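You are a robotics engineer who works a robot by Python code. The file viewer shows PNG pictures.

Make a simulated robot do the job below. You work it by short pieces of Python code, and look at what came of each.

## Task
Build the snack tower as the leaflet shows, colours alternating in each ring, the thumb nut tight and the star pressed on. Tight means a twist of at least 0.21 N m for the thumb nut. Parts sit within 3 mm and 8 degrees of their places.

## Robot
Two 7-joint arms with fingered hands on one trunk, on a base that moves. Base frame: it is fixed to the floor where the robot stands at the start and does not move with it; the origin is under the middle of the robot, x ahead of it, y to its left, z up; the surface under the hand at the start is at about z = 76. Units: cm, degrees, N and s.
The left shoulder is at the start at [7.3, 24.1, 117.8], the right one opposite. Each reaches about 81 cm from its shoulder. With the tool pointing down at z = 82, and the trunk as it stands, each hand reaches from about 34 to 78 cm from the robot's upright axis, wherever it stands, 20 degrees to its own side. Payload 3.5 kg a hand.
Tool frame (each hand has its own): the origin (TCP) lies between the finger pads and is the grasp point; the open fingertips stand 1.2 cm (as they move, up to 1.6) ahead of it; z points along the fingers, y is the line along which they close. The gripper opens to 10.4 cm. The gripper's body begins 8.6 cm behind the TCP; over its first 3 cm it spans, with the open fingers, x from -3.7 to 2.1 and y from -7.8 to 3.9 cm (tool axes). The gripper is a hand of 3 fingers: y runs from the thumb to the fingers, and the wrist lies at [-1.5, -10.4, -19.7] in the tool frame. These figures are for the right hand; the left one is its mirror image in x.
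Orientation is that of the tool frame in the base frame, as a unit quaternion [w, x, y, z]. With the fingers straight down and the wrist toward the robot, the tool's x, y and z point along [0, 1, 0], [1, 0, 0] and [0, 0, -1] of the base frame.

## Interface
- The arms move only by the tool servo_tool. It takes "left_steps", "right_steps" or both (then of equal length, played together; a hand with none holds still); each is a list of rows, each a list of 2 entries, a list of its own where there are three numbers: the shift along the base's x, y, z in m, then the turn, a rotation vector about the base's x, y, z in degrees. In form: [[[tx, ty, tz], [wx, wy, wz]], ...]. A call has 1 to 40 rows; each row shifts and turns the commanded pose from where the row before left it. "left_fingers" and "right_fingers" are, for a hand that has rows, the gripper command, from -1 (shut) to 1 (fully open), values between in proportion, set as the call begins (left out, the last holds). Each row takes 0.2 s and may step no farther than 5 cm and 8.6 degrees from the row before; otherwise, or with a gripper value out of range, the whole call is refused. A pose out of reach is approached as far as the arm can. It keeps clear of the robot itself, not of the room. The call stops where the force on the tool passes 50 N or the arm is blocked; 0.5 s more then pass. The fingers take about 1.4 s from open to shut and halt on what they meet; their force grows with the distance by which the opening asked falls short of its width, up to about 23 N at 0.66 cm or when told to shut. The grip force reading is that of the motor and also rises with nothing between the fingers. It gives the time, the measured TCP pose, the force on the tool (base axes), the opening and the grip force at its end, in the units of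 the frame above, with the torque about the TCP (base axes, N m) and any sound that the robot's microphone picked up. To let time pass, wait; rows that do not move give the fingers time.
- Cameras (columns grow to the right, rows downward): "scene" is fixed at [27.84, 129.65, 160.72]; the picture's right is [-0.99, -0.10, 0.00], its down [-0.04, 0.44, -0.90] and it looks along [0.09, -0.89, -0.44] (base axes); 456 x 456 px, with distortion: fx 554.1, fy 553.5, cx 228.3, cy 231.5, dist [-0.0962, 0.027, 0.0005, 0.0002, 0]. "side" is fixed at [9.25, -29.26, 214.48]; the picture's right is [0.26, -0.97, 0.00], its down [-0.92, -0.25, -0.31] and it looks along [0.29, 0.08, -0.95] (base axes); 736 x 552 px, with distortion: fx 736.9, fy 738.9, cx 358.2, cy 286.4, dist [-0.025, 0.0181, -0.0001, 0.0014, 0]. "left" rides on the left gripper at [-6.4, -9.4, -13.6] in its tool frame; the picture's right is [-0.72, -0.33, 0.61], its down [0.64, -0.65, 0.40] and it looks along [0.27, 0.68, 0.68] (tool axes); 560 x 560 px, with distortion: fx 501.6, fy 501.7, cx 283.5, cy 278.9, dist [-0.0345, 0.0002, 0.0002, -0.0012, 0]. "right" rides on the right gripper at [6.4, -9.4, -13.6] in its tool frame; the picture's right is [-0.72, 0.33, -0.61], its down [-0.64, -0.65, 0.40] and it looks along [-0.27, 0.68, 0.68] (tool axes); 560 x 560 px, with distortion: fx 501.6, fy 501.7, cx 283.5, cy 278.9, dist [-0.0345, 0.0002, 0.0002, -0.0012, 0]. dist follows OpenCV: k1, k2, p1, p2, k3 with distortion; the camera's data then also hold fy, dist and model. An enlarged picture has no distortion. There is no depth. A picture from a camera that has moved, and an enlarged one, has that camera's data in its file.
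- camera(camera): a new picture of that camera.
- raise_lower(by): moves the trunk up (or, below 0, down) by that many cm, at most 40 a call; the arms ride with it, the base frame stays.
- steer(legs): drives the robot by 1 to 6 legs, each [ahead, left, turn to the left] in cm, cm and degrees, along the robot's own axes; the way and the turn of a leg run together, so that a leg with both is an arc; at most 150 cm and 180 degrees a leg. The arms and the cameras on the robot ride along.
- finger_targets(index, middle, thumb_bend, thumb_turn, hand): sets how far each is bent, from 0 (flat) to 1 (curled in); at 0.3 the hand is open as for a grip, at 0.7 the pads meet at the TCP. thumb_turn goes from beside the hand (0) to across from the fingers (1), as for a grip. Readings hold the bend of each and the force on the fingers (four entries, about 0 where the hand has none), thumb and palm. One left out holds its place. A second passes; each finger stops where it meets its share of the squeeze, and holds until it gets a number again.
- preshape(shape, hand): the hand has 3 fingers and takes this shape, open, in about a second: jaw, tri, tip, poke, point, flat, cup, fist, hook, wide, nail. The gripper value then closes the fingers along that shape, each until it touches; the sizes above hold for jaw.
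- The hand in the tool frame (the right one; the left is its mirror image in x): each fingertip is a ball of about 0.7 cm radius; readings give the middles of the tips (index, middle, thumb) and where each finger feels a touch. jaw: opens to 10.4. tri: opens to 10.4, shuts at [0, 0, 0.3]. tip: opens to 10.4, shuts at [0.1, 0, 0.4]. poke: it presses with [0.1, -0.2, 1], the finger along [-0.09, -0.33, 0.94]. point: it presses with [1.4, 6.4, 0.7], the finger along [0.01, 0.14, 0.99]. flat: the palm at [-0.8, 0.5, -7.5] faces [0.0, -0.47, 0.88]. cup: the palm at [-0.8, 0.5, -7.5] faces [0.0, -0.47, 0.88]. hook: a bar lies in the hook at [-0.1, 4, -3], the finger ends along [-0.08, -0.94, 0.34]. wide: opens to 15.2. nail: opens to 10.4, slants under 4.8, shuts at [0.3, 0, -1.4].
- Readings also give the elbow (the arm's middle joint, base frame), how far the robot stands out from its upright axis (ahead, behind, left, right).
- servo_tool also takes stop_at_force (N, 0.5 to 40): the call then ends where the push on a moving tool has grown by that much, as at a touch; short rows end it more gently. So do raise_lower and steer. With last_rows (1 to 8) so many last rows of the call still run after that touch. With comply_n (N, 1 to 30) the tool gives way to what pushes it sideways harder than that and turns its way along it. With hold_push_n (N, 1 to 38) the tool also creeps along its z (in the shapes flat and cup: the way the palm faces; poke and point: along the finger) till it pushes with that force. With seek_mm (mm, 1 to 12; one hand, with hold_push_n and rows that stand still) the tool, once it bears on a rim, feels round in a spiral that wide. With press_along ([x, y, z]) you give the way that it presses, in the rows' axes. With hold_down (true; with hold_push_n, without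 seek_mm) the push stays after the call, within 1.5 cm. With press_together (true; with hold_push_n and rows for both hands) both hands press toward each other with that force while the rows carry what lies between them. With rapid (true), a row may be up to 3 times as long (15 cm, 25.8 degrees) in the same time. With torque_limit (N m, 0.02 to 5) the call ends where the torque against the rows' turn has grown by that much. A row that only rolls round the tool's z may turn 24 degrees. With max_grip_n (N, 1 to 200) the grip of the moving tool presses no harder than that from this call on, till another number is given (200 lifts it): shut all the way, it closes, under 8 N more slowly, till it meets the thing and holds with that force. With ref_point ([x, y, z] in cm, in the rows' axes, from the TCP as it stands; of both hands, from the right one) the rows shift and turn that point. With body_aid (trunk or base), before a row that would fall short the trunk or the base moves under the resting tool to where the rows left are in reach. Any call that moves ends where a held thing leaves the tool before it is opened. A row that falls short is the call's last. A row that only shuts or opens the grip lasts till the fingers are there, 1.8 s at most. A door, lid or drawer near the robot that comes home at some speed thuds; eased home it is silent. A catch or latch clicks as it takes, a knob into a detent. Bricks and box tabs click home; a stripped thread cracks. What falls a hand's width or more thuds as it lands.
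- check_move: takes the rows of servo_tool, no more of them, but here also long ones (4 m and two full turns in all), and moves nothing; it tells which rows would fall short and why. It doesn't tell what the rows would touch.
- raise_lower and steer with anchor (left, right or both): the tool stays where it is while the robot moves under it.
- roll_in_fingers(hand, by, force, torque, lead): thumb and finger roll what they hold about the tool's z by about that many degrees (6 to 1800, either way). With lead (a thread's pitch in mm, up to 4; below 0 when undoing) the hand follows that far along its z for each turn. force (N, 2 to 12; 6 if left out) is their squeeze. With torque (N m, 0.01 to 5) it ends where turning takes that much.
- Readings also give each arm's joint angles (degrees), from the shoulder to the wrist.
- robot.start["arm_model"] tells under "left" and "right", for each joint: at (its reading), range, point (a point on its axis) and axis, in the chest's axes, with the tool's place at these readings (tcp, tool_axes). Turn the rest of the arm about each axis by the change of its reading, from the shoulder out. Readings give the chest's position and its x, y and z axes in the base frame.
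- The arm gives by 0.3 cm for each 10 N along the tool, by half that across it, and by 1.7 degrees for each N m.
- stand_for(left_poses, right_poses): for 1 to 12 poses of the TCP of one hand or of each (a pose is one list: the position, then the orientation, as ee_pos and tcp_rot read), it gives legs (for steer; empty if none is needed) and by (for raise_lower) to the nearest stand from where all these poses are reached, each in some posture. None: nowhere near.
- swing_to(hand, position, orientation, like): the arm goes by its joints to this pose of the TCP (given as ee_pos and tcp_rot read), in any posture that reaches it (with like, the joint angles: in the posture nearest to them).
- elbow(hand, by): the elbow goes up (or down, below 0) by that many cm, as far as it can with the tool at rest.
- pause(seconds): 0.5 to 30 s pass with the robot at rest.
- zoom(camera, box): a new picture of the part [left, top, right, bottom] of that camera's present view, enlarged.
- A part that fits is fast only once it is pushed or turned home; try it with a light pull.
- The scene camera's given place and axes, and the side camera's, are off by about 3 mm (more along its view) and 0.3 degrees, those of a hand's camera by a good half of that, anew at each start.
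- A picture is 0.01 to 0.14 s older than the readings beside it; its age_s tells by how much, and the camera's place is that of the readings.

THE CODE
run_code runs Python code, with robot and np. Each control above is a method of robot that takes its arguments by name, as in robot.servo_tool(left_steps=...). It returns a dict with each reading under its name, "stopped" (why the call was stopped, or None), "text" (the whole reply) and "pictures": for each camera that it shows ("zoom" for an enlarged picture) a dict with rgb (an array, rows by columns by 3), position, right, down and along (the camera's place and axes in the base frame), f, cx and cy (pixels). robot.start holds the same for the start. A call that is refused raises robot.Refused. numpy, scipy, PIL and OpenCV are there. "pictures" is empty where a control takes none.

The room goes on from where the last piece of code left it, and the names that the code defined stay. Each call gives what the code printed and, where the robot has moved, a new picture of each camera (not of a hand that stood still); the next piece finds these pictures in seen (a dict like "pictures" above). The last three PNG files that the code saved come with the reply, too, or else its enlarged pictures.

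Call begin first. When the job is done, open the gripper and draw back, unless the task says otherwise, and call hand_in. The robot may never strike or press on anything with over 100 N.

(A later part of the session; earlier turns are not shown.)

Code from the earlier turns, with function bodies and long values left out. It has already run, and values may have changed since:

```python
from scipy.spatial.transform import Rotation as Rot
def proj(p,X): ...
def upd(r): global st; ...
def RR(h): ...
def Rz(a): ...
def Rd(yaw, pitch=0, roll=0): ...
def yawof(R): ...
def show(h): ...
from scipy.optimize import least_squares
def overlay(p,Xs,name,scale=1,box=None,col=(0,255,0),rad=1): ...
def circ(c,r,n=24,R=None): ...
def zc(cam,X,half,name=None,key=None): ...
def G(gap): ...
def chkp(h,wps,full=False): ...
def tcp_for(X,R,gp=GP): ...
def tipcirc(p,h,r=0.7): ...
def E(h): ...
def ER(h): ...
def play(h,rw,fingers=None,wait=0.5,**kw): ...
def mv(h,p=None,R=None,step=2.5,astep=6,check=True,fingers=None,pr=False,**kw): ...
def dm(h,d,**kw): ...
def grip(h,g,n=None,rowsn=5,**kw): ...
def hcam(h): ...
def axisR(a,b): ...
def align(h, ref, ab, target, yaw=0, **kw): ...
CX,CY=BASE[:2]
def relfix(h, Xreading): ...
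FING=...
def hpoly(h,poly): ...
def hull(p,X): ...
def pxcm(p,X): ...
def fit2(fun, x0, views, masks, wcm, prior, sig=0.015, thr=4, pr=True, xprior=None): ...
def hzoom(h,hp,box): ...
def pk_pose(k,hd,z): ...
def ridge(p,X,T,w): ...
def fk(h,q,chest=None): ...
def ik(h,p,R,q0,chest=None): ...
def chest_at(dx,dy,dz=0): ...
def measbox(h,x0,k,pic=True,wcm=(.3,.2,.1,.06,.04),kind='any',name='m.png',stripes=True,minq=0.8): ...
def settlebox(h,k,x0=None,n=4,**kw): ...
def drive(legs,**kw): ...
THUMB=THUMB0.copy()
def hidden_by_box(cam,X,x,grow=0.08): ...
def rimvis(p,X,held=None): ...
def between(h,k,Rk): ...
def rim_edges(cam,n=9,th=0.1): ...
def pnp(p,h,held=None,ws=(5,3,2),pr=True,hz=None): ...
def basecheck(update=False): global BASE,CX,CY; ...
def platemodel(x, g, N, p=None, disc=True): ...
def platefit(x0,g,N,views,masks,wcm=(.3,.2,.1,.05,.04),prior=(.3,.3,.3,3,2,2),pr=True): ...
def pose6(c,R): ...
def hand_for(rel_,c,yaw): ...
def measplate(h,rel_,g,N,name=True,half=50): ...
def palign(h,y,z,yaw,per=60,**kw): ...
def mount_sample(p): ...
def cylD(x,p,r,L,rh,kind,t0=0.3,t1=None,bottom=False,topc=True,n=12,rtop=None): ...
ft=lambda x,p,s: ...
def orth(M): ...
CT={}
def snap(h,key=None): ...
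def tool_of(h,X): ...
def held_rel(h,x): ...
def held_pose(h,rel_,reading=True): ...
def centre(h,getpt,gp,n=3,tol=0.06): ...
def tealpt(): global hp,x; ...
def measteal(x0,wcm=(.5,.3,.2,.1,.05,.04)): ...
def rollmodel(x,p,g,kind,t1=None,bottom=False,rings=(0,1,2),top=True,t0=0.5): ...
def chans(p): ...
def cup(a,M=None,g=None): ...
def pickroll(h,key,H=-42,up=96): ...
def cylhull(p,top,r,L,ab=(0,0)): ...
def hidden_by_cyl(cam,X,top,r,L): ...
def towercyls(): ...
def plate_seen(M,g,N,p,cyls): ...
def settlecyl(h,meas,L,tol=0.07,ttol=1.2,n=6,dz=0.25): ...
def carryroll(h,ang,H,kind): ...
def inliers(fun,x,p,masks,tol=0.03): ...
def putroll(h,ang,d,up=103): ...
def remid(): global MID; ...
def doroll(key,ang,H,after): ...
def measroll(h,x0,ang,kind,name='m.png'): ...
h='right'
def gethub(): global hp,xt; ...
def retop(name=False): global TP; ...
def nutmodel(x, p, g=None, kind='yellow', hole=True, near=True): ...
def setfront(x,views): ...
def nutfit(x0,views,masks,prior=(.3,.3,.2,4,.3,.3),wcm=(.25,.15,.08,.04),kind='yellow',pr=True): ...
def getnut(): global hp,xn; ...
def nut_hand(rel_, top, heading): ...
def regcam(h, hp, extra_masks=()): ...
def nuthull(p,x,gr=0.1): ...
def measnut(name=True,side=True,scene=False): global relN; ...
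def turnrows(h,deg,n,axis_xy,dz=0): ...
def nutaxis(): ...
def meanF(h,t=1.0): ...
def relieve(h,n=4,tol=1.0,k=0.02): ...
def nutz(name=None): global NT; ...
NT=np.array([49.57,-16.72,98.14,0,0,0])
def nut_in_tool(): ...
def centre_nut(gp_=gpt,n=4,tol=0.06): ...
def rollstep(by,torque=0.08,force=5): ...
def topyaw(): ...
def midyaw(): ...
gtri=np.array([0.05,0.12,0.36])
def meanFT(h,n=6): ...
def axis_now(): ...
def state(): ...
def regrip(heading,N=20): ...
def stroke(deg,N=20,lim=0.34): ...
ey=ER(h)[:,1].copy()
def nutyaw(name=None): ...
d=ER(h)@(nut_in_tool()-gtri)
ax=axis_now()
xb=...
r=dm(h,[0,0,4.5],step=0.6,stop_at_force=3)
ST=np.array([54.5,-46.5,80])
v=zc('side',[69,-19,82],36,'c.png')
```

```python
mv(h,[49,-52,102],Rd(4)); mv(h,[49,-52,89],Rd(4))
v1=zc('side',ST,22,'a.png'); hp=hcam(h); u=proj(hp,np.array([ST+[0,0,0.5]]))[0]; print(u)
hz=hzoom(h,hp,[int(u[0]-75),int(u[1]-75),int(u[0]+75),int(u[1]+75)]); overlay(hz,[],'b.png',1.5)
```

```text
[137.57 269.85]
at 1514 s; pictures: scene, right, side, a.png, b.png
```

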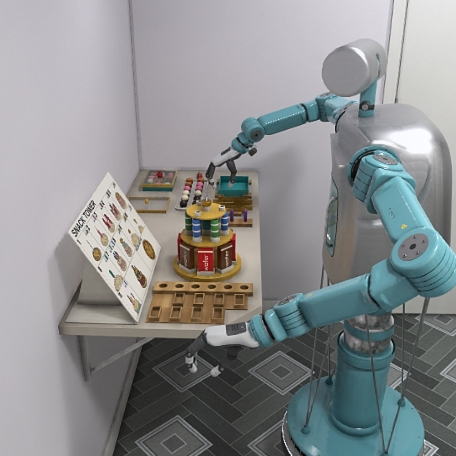

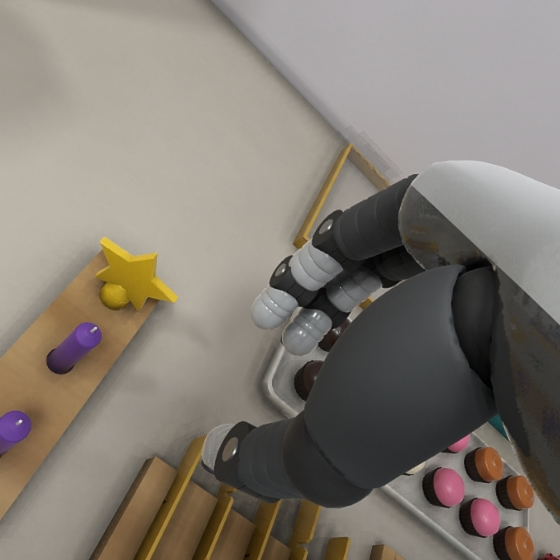

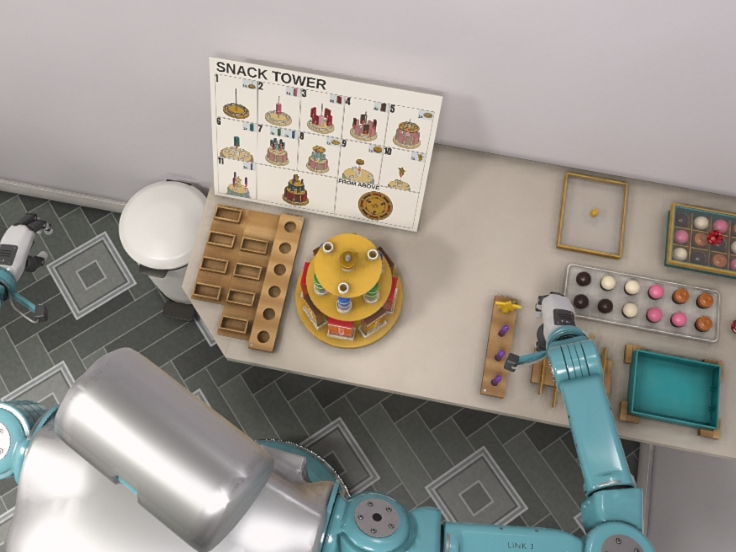

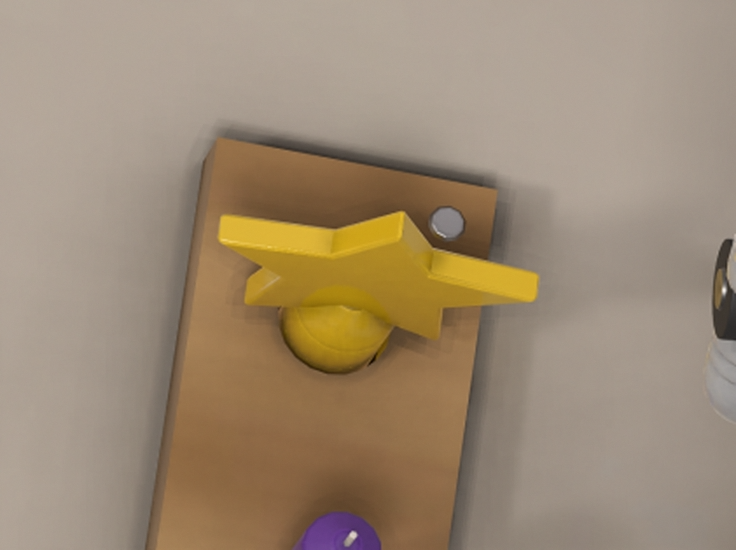

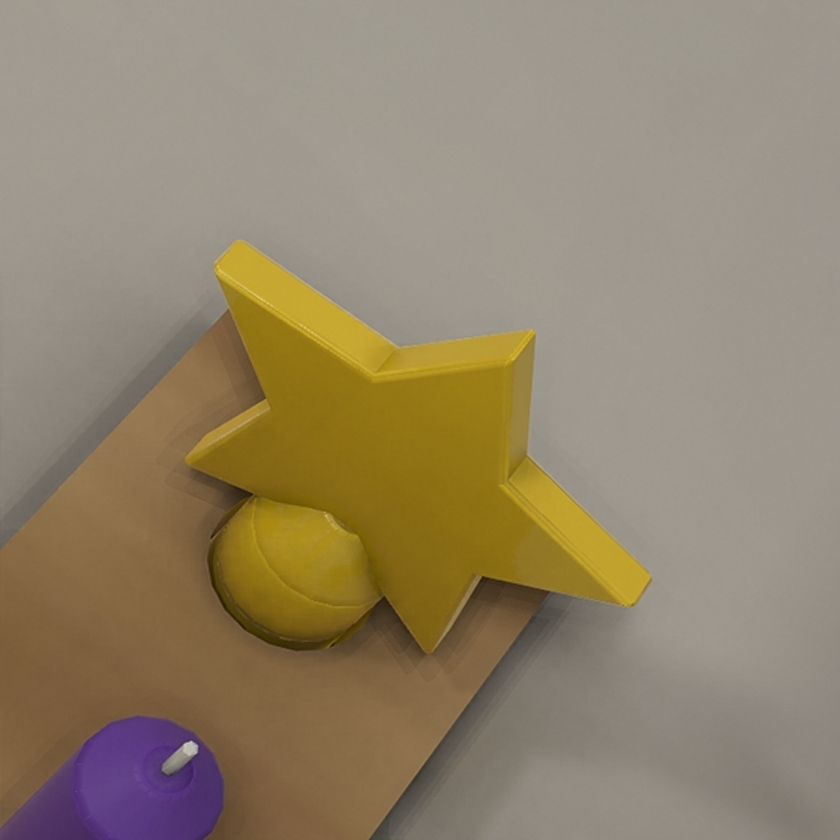

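```python
S=[(222,242),(401,240),(535,300),(246,303),(440,338),(333,255),(429,276),(222,215),(402,212),(538,274)]
H=[(216,267),(511,362),(632,605),(187,461),(430,654),(372,380),(506,485),(240,241),(532,331),(653,580)]
def tri2(p,a,q,b):
    X0=np.array([54.5,-46.5,81.]); s=least_squares(lambda X:np.r_[(proj(p,X[None])[0]-a)/pxcm(p,X0),(proj(q,X[None])[0]-b)/pxcm(q,X0)],X0); return s.x,np.abs(s.fun).max()
PT=[]
for a,b in zip(S,H):
    X,e=tri2(v1,np.array(a,float),hz,(np.array(b)+.5)/1.5-.5); PT.append(X); print(X,round(e,3))
PT=np.array(PT)
```

```text
[ 54.3  -44.21  80.43] 0.018
[ 54.48 -46.63  82.11] 0.003
[ 54.7  -49.03  80.31] 0.021
[ 54.46 -45.12  77.4 ] 0.004
[ 54.76 -48.17  77.22] 0.001
[ 54.56 -45.88  80.39] 0.017
[ 54.58 -47.38  80.53] 0.027
[ 54.78 -44.15  80.29] 0.001
[ 54.94 -46.57  82.05] 0.009
[ 55.15 -49.03  80.2 ] 0.039
at 1514 s; pictures: none, as the robot has not moved
```

```python
GS=np.array([2.6,1.17,0.5])
def starpts(g):
    a=np.radians(90+36*np.arange(10)); r=np.where(np.arange(10)%2==0,g[0],g[1]); return np.stack([0*a,r*np.cos(a),r*np.sin(a)],1)
SVIS={}
def starmodel(x,p,g=None,kind='yellow',allnear=False):
    g=GS if g is None else g; R=axisR(x[4],x[5])@Rz(x[3]); c=np.array(x[:3]); V=starpts(g); cam=(np.array(p['position'])-c)@R
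    sg=np.sign(cam[0]); X=[];T=[];D=[];K=[]
    for k in range(10):
        A,B=(V[k],V[(k+1)%10]) if k%2==0 else (V[(k+1)%10],V[k])   # A tip, B inner
        t=(B-A)/np.linalg.norm(B-A); n=np.array([0,t[2],-t[1]]); n*=np.sign(n@(A+B))
        vis=SVIS[id(p)][k] if id(p) in SVIS else n@(cam-(A+B)/2)>0
        ss=(.12,.22,.32,.42) if k in(4,5) else (.12,.24,.36,.48,.6,.72)
        for s in ss:
            Pn=A+s*(B-A)
            X.append(Pn+[(-sg if vis else sg)*(g[2]/2-.02),0,0]); T.append(t); D.append(-n); K.append(kind)
    return c+np.array(X)@R.T,np.array(T)@R.T,np.array(D)@R.T,np.array(K)
def setsvis(x,views):
    SVIS.clear(); R=axisR(x[4],x[5])@Rz(x[3]); V=starpts(GS)
    for p in views:
        cam=(np.array(p['position'])-x[:3])@R; o=[]
        for k in range(10):
            A,B=V[k],V[(k+1)%10]; t=B-A; n=np.array([0,t[2],-t[1]]); n*=np.sign(n@(A+B)); o.append(n@(cam-(A+B)/2)>0)
        SVIS[id(p)]=o
x0=np.array([54.8,-46.6,79.5,4.7,0,0]); setsvis(x0,[v1,hz])
s=fit2(lambda q,p,s:starmodel(q[:6],p,q[6:]),np.r_[x0,GS],[v1,hz],[[],[]],(.2,.1,.05,.03),(.2,.2,.2,3,3,3,.1,.1,.05))
SX=s[:6]; GS=s[6:]
overlay(v1,starmodel(SX,v1)[0],'a.png',1,rad=1.2); overlay(hz,starmodel(SX,hz)[0],'b.png',1.5,rad=1.2);
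```

```text
fit [54.73, -46.59, 79.51, 4.14, 0.45, 0.06, 2.57, 1.28, 0.47] sd [0.01, 0.0, 0.01, 0.1, 0.11, 0.14, 0.01, 0.01, 0.01] med mm 0.05 [46, 54]
at 1514 s; pictures: a.png, b.png
```

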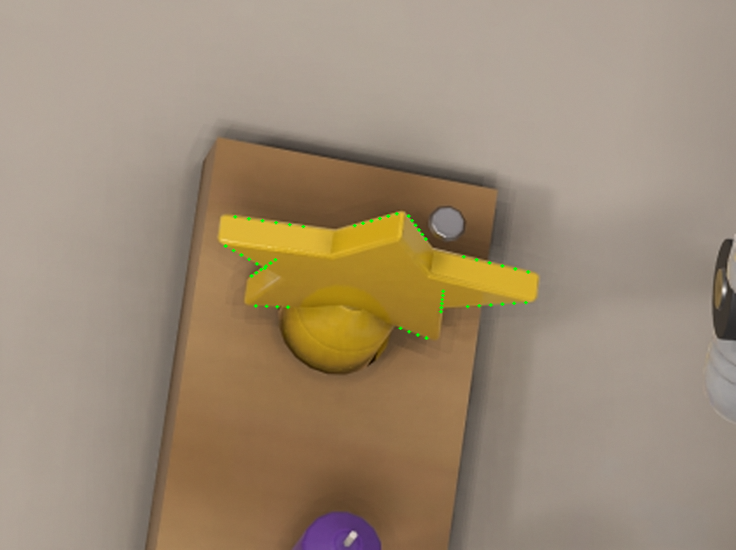

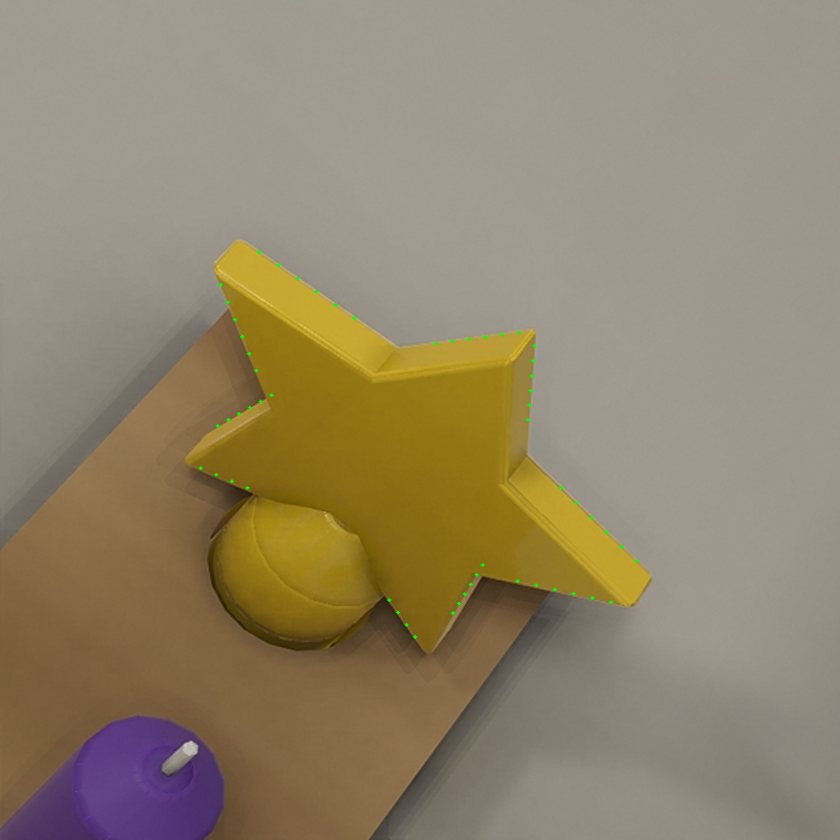

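```python
Rg=Rd(4.2); gps=np.array([0,-0.08,0.35]); GZ=0.25
pg=tcp_for(SX[:3]+[0,0,GZ],Rg,gps)
print(chkp(h,[(pg+[0,0,8],Rg),(pg,Rg),(pg+[0,0,24],Rg),(np.array([CX,CY,104]),Rg),(np.array([CX,CY,101]),Rg)]))
mv(h,pg+[0,0,8],Rg,fingers=G(2.0)); mv(h,pg+[0,0,3.6],Rg,step=1)
def starfit(x0,views,masks,prior=(.3,.3,.3,3,3,3),wcm=(.25,.15,.08,.04),kind='yellow',pr=True):
    setsvis(x0,views); return fit2(lambda x,p,s:starmodel(x,p,kind=kind),x0,views,masks,wcm,prior,pr=pr)
xs_=SX.copy()
def getstar():
    global xs_,hp
    hp=hcam(h); x0=xs_.copy(); x0[2]=SX[2]; xs_=starfit(x0,[hp],[[hpoly(h,THUMB),hpoly(h,FING)]],prior=(.3,.3,.03,1,.5,.5)); return xs_[:3]+[0,0,GZ]
tgt=tcp_for(relfix(h,getstar()),ER(h),gps); print(tgt-pg)
overlay(hp,np.concatenate([starmodel(xs_,hp)[0],tipcirc(hp,h)]),'a.png',3,box=(100,260,380,540),rad=1.2)
mv(h,tgt+[0,0,3.0],step=1); r=mv(h,tgt+[0,0,0.1],step=0.3,stop_at_force=2.5); assert not r['stopped']
centre(h,getstar,gps,tol=0.08); show(h)
overlay(hp,np.concatenate([starmodel(xs_,hp)[0],tipcirc(hp,h)]),'b.png',3,box=(100,260,380,540),rad=1.2);
```

```text
(True, 'every row is in reach')
 fit [54.73, -46.65, 79.5, 4.61, 0.32, 0.77] sd [0.02, 0.01, 0.03, 0.36, 0.27, 0.23] med mm 0.07 [32]
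[ 0.08 -0.14  0.06]
 fit [54.94, -46.69, 79.51, 4.35, -0.15, 0.62] sd [0.02, 0.01, 0.03, 0.45, 0.26, 0.31] med mm 0.04 [29]
 centre err (tool) [-0.16  0.13  0.01]
 fit [55.03, -46.74, 79.51, 4.08, -0.33, 0.29] sd [0.02, 0.01, 0.03, 0.44, 0.25, 0.32] med mm 0.04 [30]
 centre err (tool) [-0.02  0.04  0.04]
right t 1522.5 pos [ 55.02 -46.84  80.19] yaw 4.1 z [-0.003, -0.0, -1.0] F [0.2, 0.3, -0.6] T [-0.01, 0.01, -0.02] gap 1.97 grip 0.0 stopped None
at 1522 s; pictures: scene, right, side, a.png, b.png
```

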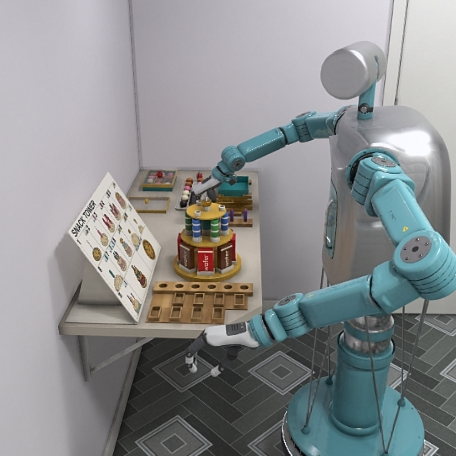

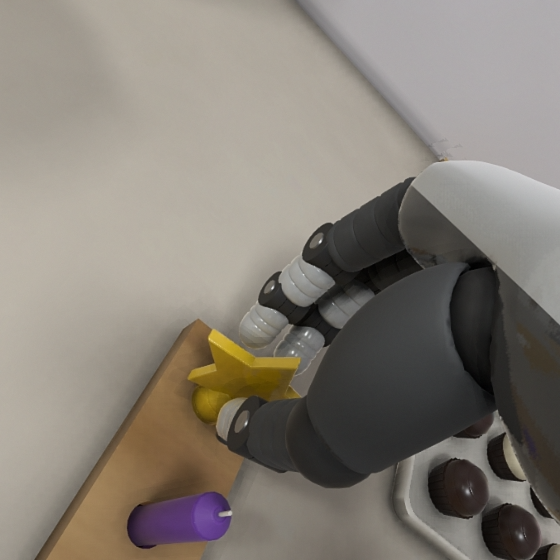

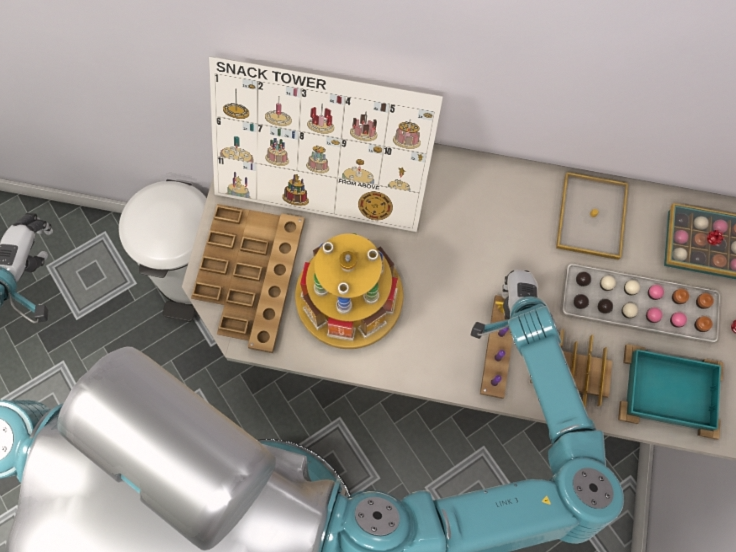

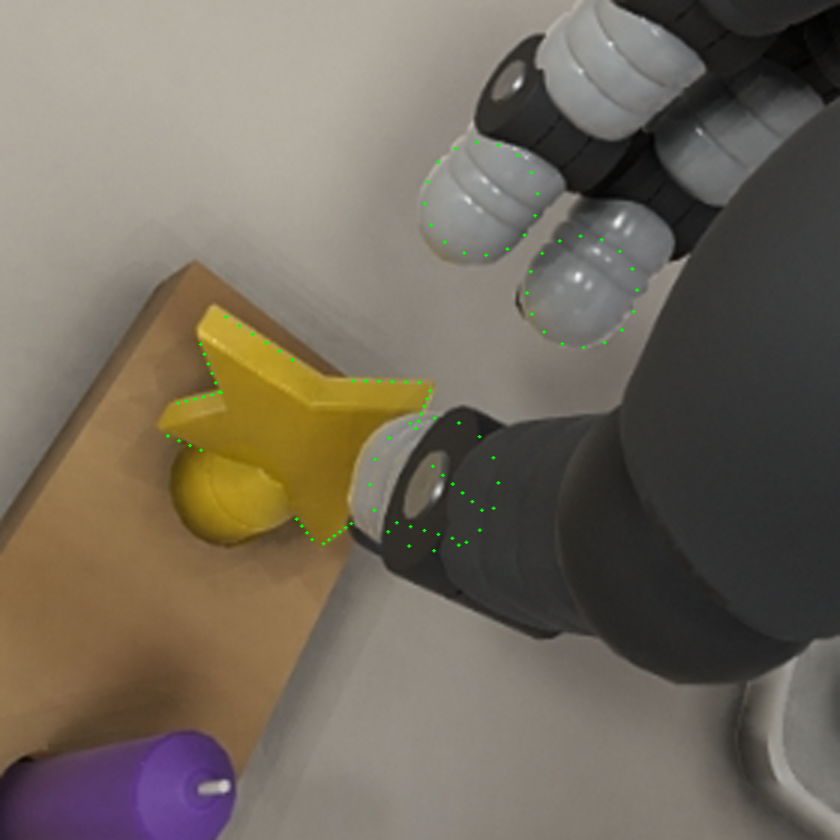

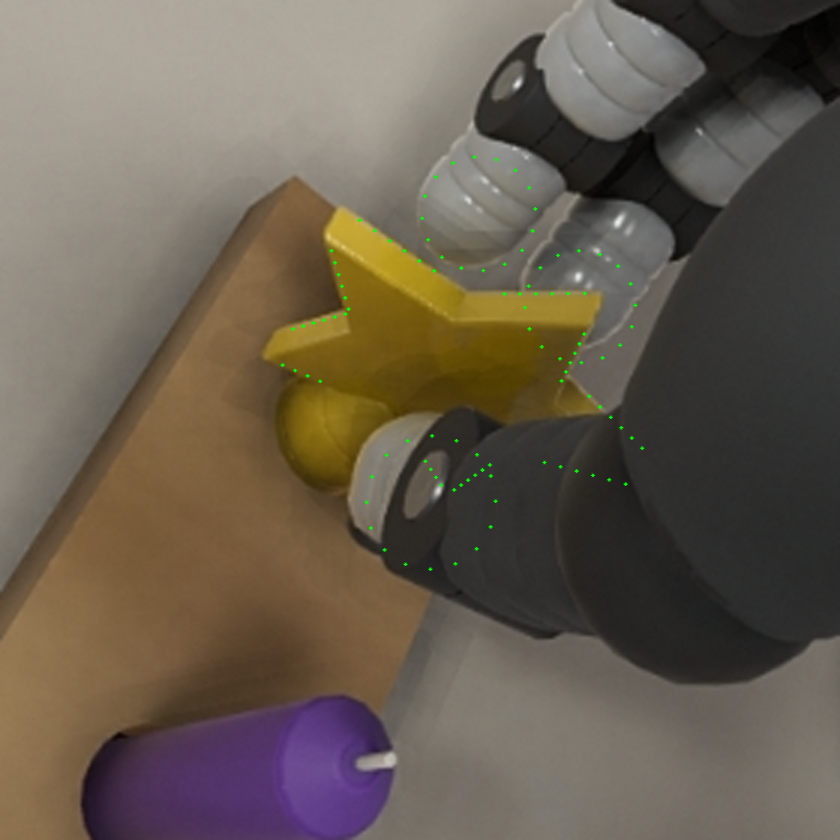

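```python
grip(h,G(0.9),None,3); grip(h,-1,10,6)
hp=hcam(h); x=starfit(xs_,[hp],[[hpoly(h,THUMB),hpoly(h,FING)]],prior=(.2,.2,.05,3,4,4)); relS=held_rel(h,x); print(relS[0])
overlay(hp,starmodel(x,hp)[0],'a.png',3,box=(100,260,380,540),rad=1.2)
r=dm(h,[0,0,2.2],step=0.2,stop_at_force=4,check=False); show(h)
hp=hcam(h); x=starfit(held_pose(h,relS),[hp],[[hpoly(h,THUMB),hpoly(h,FING)]],prior=(.2,.2,.1,3,4,4)); relS=held_rel(h,x); print(relS[0])
overlay(hp,starmodel(x,hp)[0],'b.png',3,box=(100,260,380,540),rad=1.2);
```

```text
gap 1.04 grip 0.1 ff [0.0, 0.0, 0.1, 0.0, 0.1, 0.1] tips [[0.8, 1.12, 0.32], [-0.93, 1.2, 0.39], [-0.01, -1.29, 0.24]] F [-0.6, -0.1, 0.4]
gap 0.43 grip 10.2 ff [4.0, 4.0, 0.0, 0.0, 8.3, 0.0] tips [[0.89, 0.89, 0.33], [-0.92, 0.69, 0.34], [-0.04, -0.88, 0.15]] F [-0.1, 0.7, -0.7]
 fit [55.12, -46.59, 79.52, 8.01, -2.98, 2.39] sd [0.1, 0.05, 0.05, 0.85, 1.65, 2.94] med mm 0.09 [13]
[0.13 0.07 0.63]
right t 1529.9 pos [ 55.05 -46.7   82.37] yaw 4.1 z [-0.003, -0.0, -1.0] F [-0.5, -0.3, 0.0] T [-0.01, -0.03, -0.01] gap 0.32 grip 10.2 stopped None
 fit [55.1, -46.63, 81.79, 2.64, -7.26, 6.02] sd [0.1, 0.04, 0.09, 1.25, 1.47, 3.29] med mm 0.14 [12]
[0.06 0.24 0.62]
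at 1530 s; pictures: scene, right, side, a.png, b.png
```

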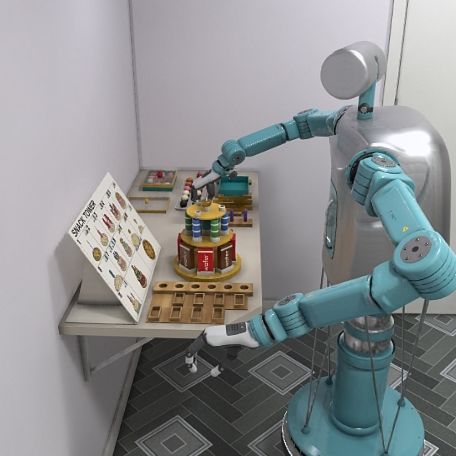

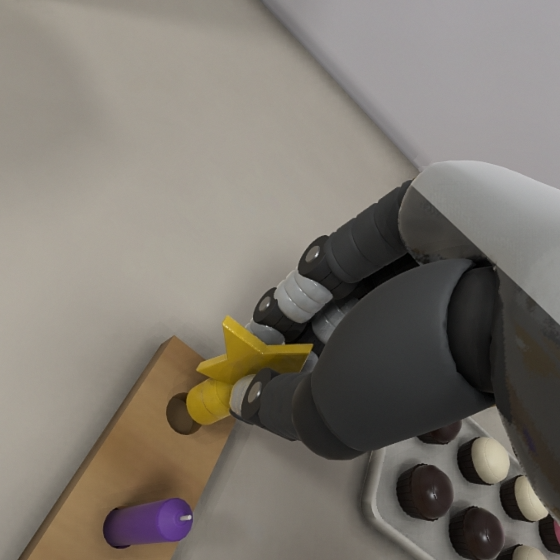

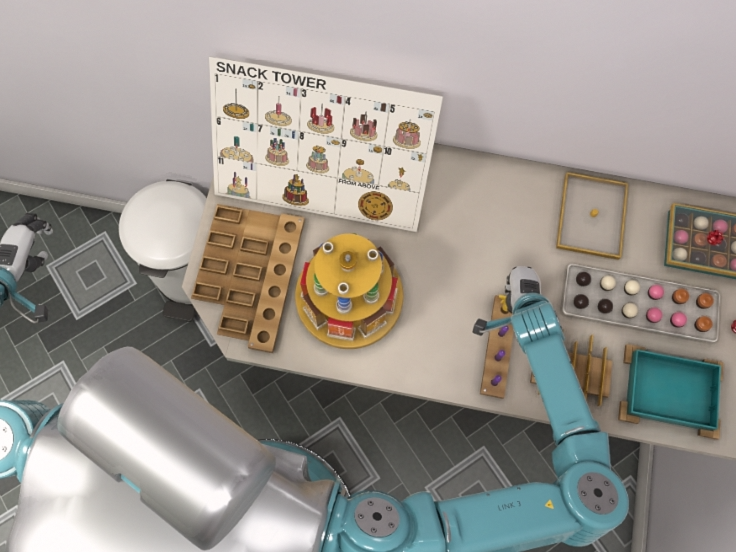

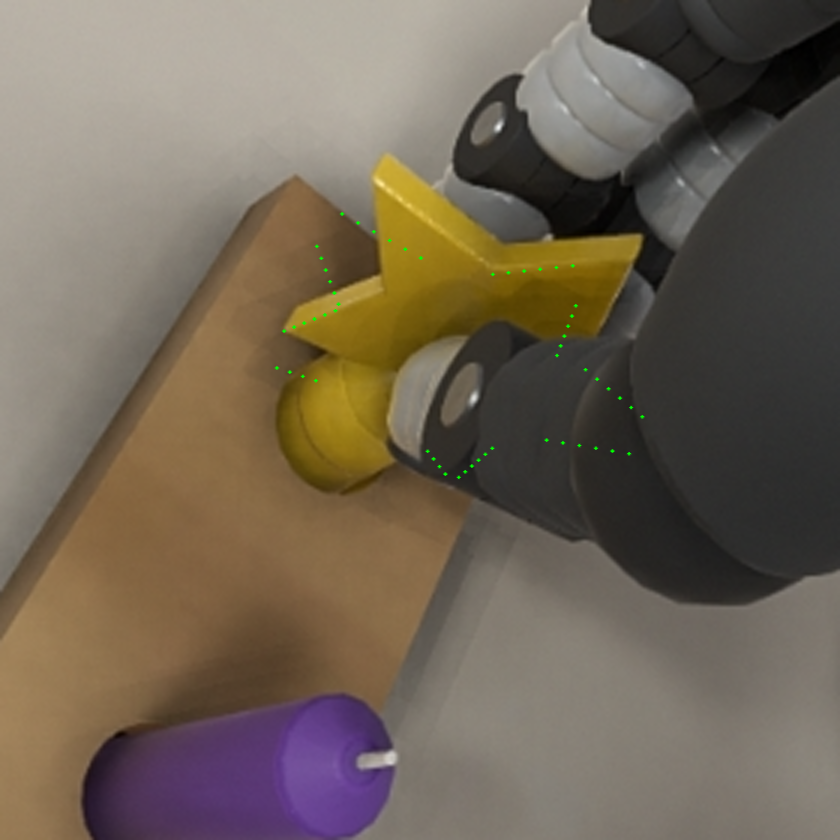

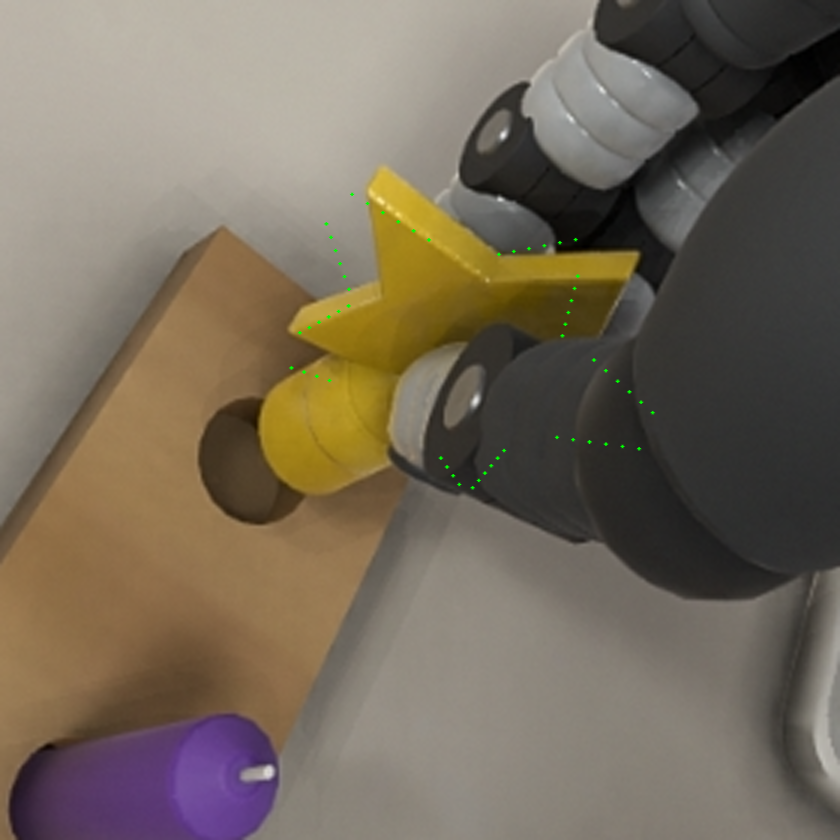

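```python
mv(h,[E(h)[0],E(h)[1],92],step=1.5); mv(h,[52,-34,105],step=1.5); mv(h,[CX,CY,106],step=1.5)
basecheck()
hp=hcam(h); vc=zc('scene',E(h)-[0,0,2],22)
ms=[hpoly(h,THUMB),hpoly(h,FING)]
best=None
for pit in(6,10,14,18):
    Rs=ER(h)@Rot.from_rotvec([pit,0,0],degrees=True).as_matrix()@ER(h).T
    for sgn in(1,-1):
        Rq=(Rs if sgn>0 else Rs.T)@Rz(4.2)
        c=CT[h][0]+CT[h][1]@np.array([0.03,0.05,0.6])
        x0=pose6(c,Rq); x=starfit(x0,[hp],[[hpoly(h,THUMB)]],prior=(.2,.2,.2,4,4,4),pr=False)
        q=inliers(lambda y,p,s:starmodel(y,p),x,hp,[hpoly(h,THUMB)],.03); print(pit*sgn,x.round(2),q)
        if best is None or q[0]>best[0]: best=(q[0],x)
x=best[1]; setsvis(x,[hp,vc])
overlay(hp,starmodel(x,hp)[0],'a.png',3,box=(100,260,380,540),rad=1.2); overlay(vc,starmodel(x,vc)[0],'b.png',1.7,rad=1);
```

```text
base check: shift [-0.006, -0.002, -0.051] n 27 of 34 med px 0.01
6 [ 49.62 -16.65 105.27   2.39   0.77   4.39] (20, 34)
-6 [ 49.71 -16.53 105.32   2.96  -0.35  -3.56] (19, 34)
10 [ 49.75 -16.54 105.49  12.88   0.69   9.15] (15, 35)
-10 [ 49.63 -16.51 105.62   7.64   1.34  -3.63] (25, 34)
14 [ 49.72 -16.52 105.49  13.19   1.28  10.1 ] (16, 35)
-14 [ 49.69 -16.47 105.35   5.51  -2.44  -6.39] (15, 35)
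18 [ 49.57 -16.42 105.09   1.15  -0.42  16.8 ] (12, 35)
-18 [ 49.68 -16.44 105.35   6.45  -3.5   -7.72] (13, 35)
at 1539 s; pictures: scene, right, side, a.png, b.png
```

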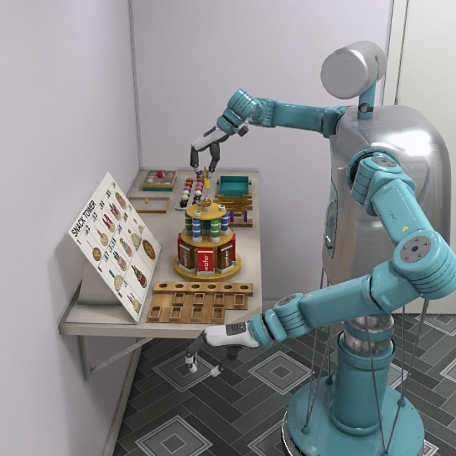

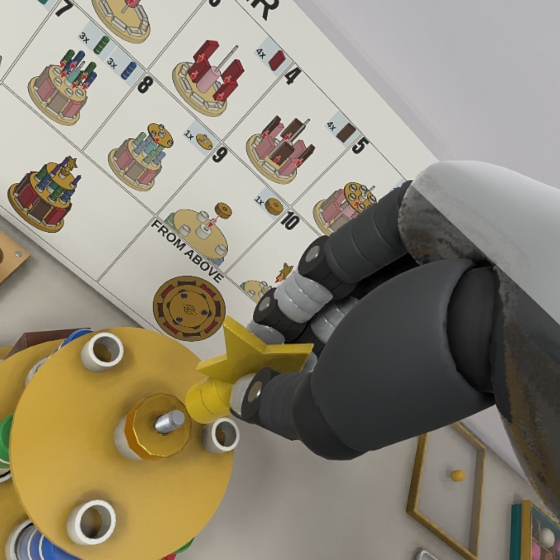

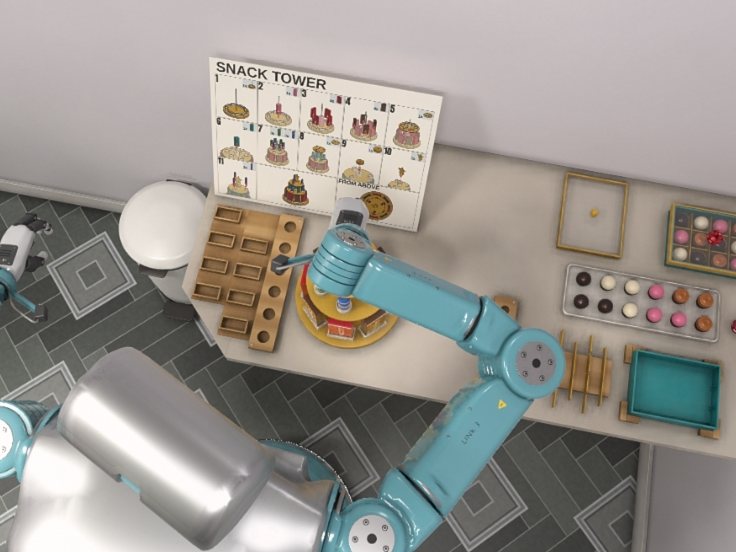

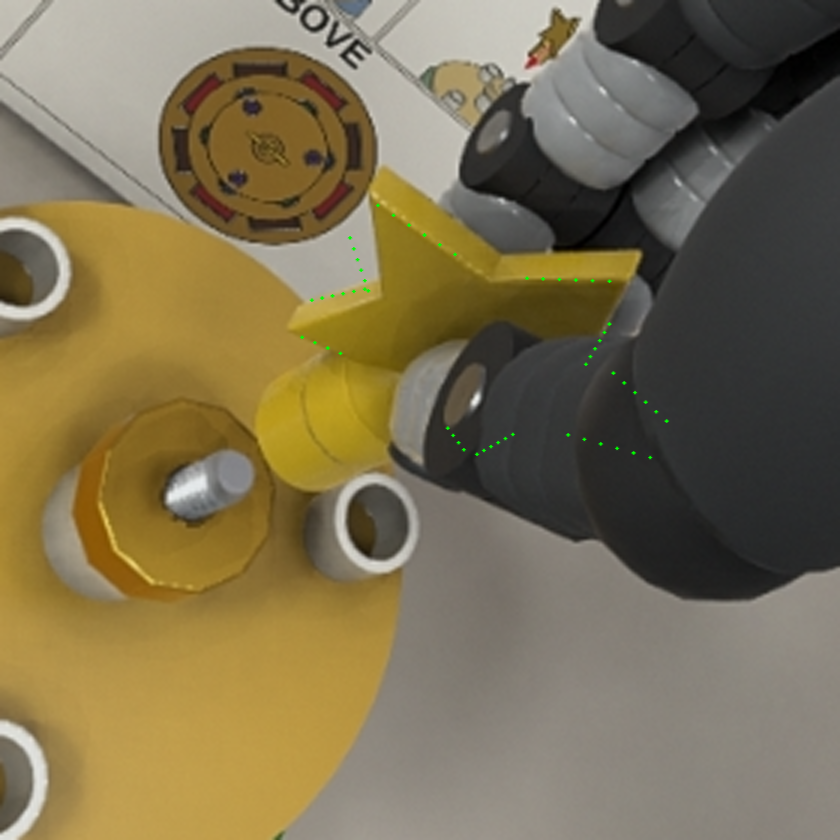

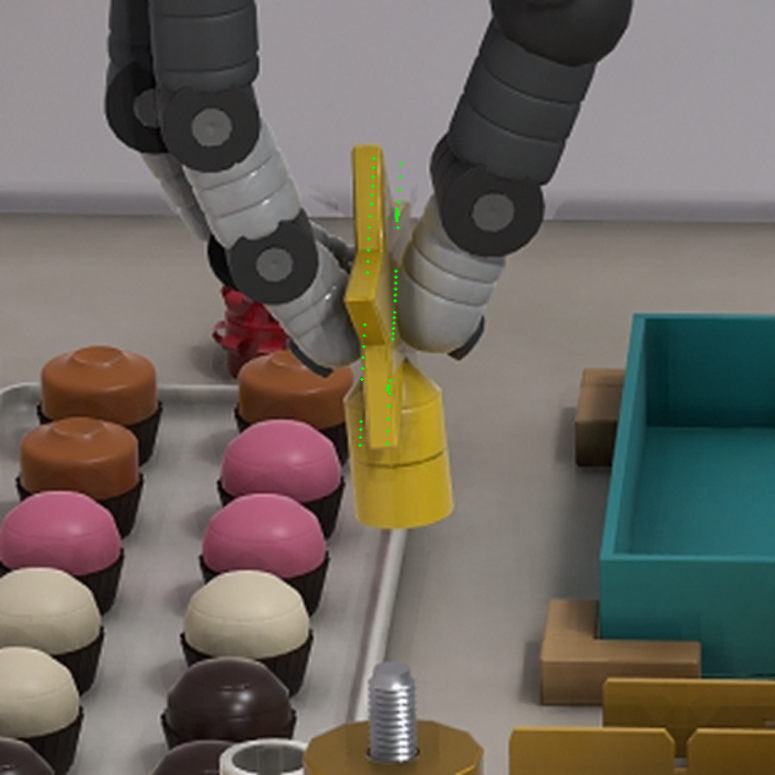

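```python
V=starpts([GS[0]-0.06,GS[1]])
def sp(x,k,s): return x[:3]+axisR(x[4],x[5])@Rz(x[3])@(V[k]+[s*0.22,0,0])
print(V.round(2))
hpts=[((2,-1),(370,190)),((2,1),(383,166)),((0,-1),(632,278)),((0,1),(640,251)),((4,-1),(289,328)),((1,-1),(492,281)),((3,-1),(381,295))]
spts=[((0,0),(367,148)),((2,0),(362,297)),((4,0),(383,445))]
# star points index: +y side is k=8,6 or 2,4?
if V[2][1]<0: hpts=[(((10-k)%10,s),u) for (k,s),u in hpts]; spts=[(((10-k)%10,s),u) for (k,s),u in spts]
def res(x):
    e=[(proj(hp,sp(x,*k)[None])[0]-((np.array(u)+.5)/3-.5+[100,260]))/pxcm(hp,x[:3]) for k,u in hpts]
    e+=[(proj(vc,sp(x,*k)[None])[0]-((np.array(u)+.5)/1.7-.5))/pxcm(vc,x[:3]) for k,u in spts]
    return np.concatenate(e)
s=least_squares(res,np.array([49.7,-16.6,105.4,4,0,0])); print(s.x,s.fun.round(2)); x=s.x
GK=np.array([0.85,3.4])
def sockmodel(x,p,gk=None,t0=1.75,kind='yellow'):
    gk=GK if gk is None else gk; ez=axisR(x[4],x[5])[:,2]; top=np.array(x[:3])-t0*ez
    return cylD([*top,x[4],x[5]],p,gk[0],gk[1]-t0,0,kind,t0=0.25,t1=gk[1]-t0-0.1,bottom=True,topc=False,n=8)
def fullstar(x,p,gk=None):
    a=starmodel(x,p); b=sockmodel(x,p,gk); return [np.concatenate([a[i],b[i]]) for i in range(4)]
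setsvis(x,[hp,vc])
s=fit2(lambda q,p,s:fullstar(q[:6],p,q[6:]),np.r_[x,GK],[hp,vc],[[hpoly(h,THUMB)],[]],(.15,.08,.05,.03),(.1,.1,.1,2,2,2,.1,.2)); x=s[:6]; GK=s[6:]
overlay(hp,fullstar(x,hp)[0],'a.png',3,box=(100,260,380,540),rad=1.2); overlay(vc,fullstar(x,vc)[0],'b.png',1.7,rad=1); print(held_rel(h,x)[0])
```

```text
[[ 0.    0.    2.51]
 [ 0.   -0.75  1.04]
 [ 0.   -2.39  0.78]
 [ 0.   -1.22 -0.4 ]
 [ 0.   -1.48 -2.03]
 [ 0.   -0.   -1.28]
 [ 0.    1.48 -2.03]
 [ 0.    1.22 -0.4 ]
 [ 0.    2.39  0.78]
 [ 0.    0.75  1.04]]
[ 49.63 -16.42 105.79   2.37   1.7    4.72] [-0.03  0.04  0.    0.01 -0.04  0.02 -0.01 -0.   -0.04  0.01 -0.03  0.01  0.    0.03 -0.06 -0.06 -0.06 -0.04 -0.03 -0.03]
 fit [49.59, -16.41, 105.87, 1.42, -0.4, 4.76, 0.76, 3.73] sd [0.0, 0.01, 0.01, 0.16, 0.15, 0.09, 0.0, 0.02] med mm 0.09 [46, 56]
[ 0.15  0.08 -0.07]
at 1539 s; pictures: a.png, b.png
```

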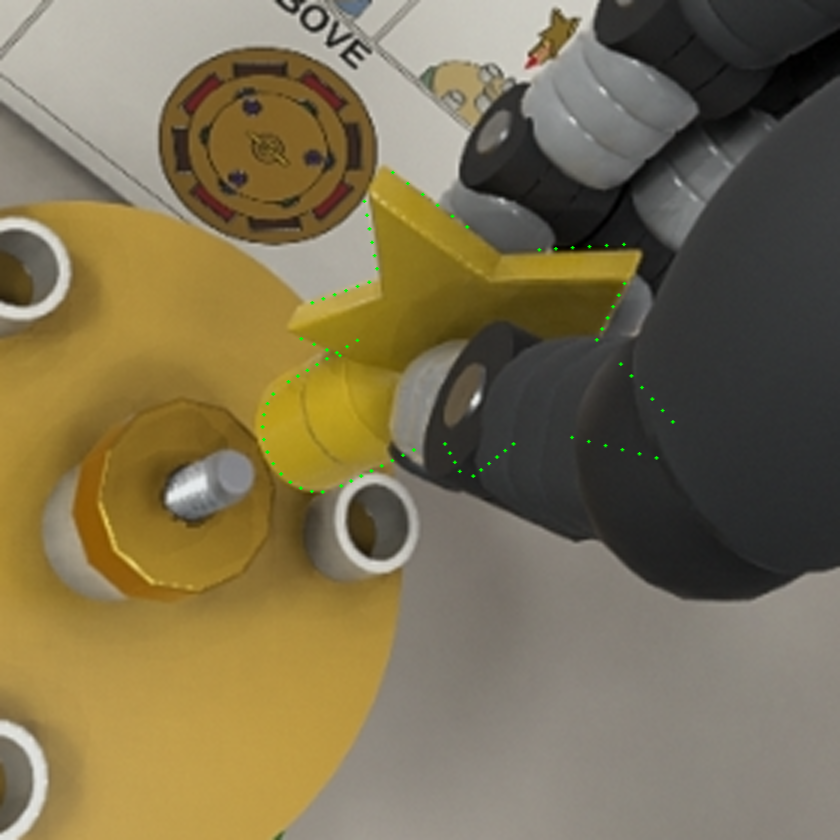

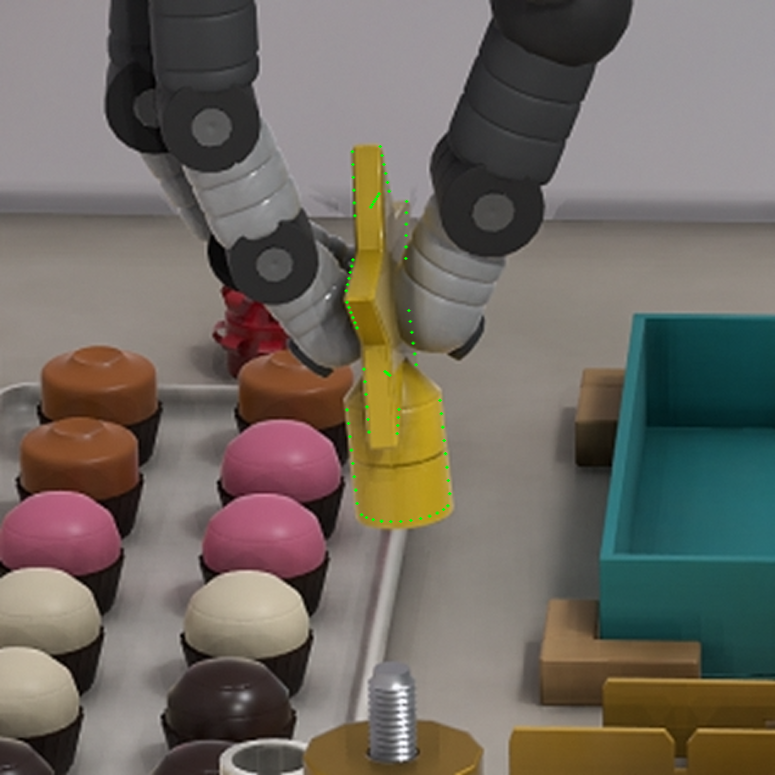

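```python
GK[1]=3.8
relS=held_rel(h,x); RT=np.array([49.545,-16.695])
def sbot(x): return x[:3]-GK[1]*axisR(x[4],x[5])[:,2]
align(h,sbot(x),x[4:6],[*RT,100.6],yaw=4.6-x[3],step=0.6,astep=2)
def starhull(p,x,gr=0.2):
    R=axisR(x[4],x[5])@Rz(x[3]); V=starpts(GS+gr)
    return hull(p,np.concatenate([x[:3]+(V+[s,0,0])@R.T for s in(-.3,.3)]+[circ(sbot(x),0.8+gr,16,R)]))
def measstar(name=True,free=False,hidebot=False):
    global relS,GS,GK,hp,vc
    hp0=hcam(h); x0=held_pose(h,relS); hp=regcam(h,hp0,[starhull(hp0,x0),nuthull(hp0,NT,.2)]); x0=held_pose(h,relS)
    vc=zc('scene',x0[:3]-[0,0,2],20); setsvis(x0,[hp,vc]); ms=[[hpoly(h,THUMB)],[]]
    if free:
        def fn(q,p,s):
            a=starmodel(q[:6],p,q[8:]); b=sockmodel(q[:6],p,q[6:8]); return [np.concatenate([a[i],b[i]]) for i in range(4)]
        s=fit2(fn,np.r_[x0,GK,GS],[hp,vc],ms,(.15,.08,.05,.03),(.1,.1,.1,2,2,2,.05,.1,.1,.1,.03)); x=s[:6]; GK=s[6:8]; GS=s[8:]
    else: x=fit2(lambda q,p,s:fullstar(q,p),x0,[hp,vc],ms,(.15,.08,.05,.03),(.1,.1,.1,2,2,2))
    r2=held_rel(h,x); print(' slip',(r2[0]-relS[0]).round(2),Rot.from_matrix(r2[1]@relS[1].T).as_rotvec(degrees=True).round(1)); relS=r2
    b=sbot(x); print(' socket bottom - rod tip',(b-[*RT,99.2]).round(2),'yaw %.1f'%x[3],'tilt',x[4:6].round(1))
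    if name:
        rod=circ([*RT,99.18],.3,10)
        overlay(hp,np.concatenate([fullstar(x,hp)[0],rod]),'a.png',3,box=(100,260,380,540),rad=1.2); overlay(vc,np.concatenate([fullstar(x,vc)[0],rod]),'b.png',1.7,rad=1)
    return x,b
x,b=measstar(free=True)
```

```text
reg [-0.11, -0.12, 0.03, 0.12, -0.2, 0.12]
 fit [49.56, -16.72, 104.32, 5.76, 0.78, 0.42, 0.76, 3.78, 2.49, 1.26, 0.5] sd [0.0, 0.0, 0.01, 0.19, 0.14, 0.08, 0.0, 0.01, 0.02, 0.01, 0.01] med mm 0.07 [47, 70]
 slip [-0.06  0.11  0.09] [ 0.3  0.8 -1.2]
 socket bottom - rod tip [-0.01  0.03  1.34] yaw 5.8 tilt [0.8 0.4]
at 1540 s; pictures: scene, right, side, a.png, b.png
```

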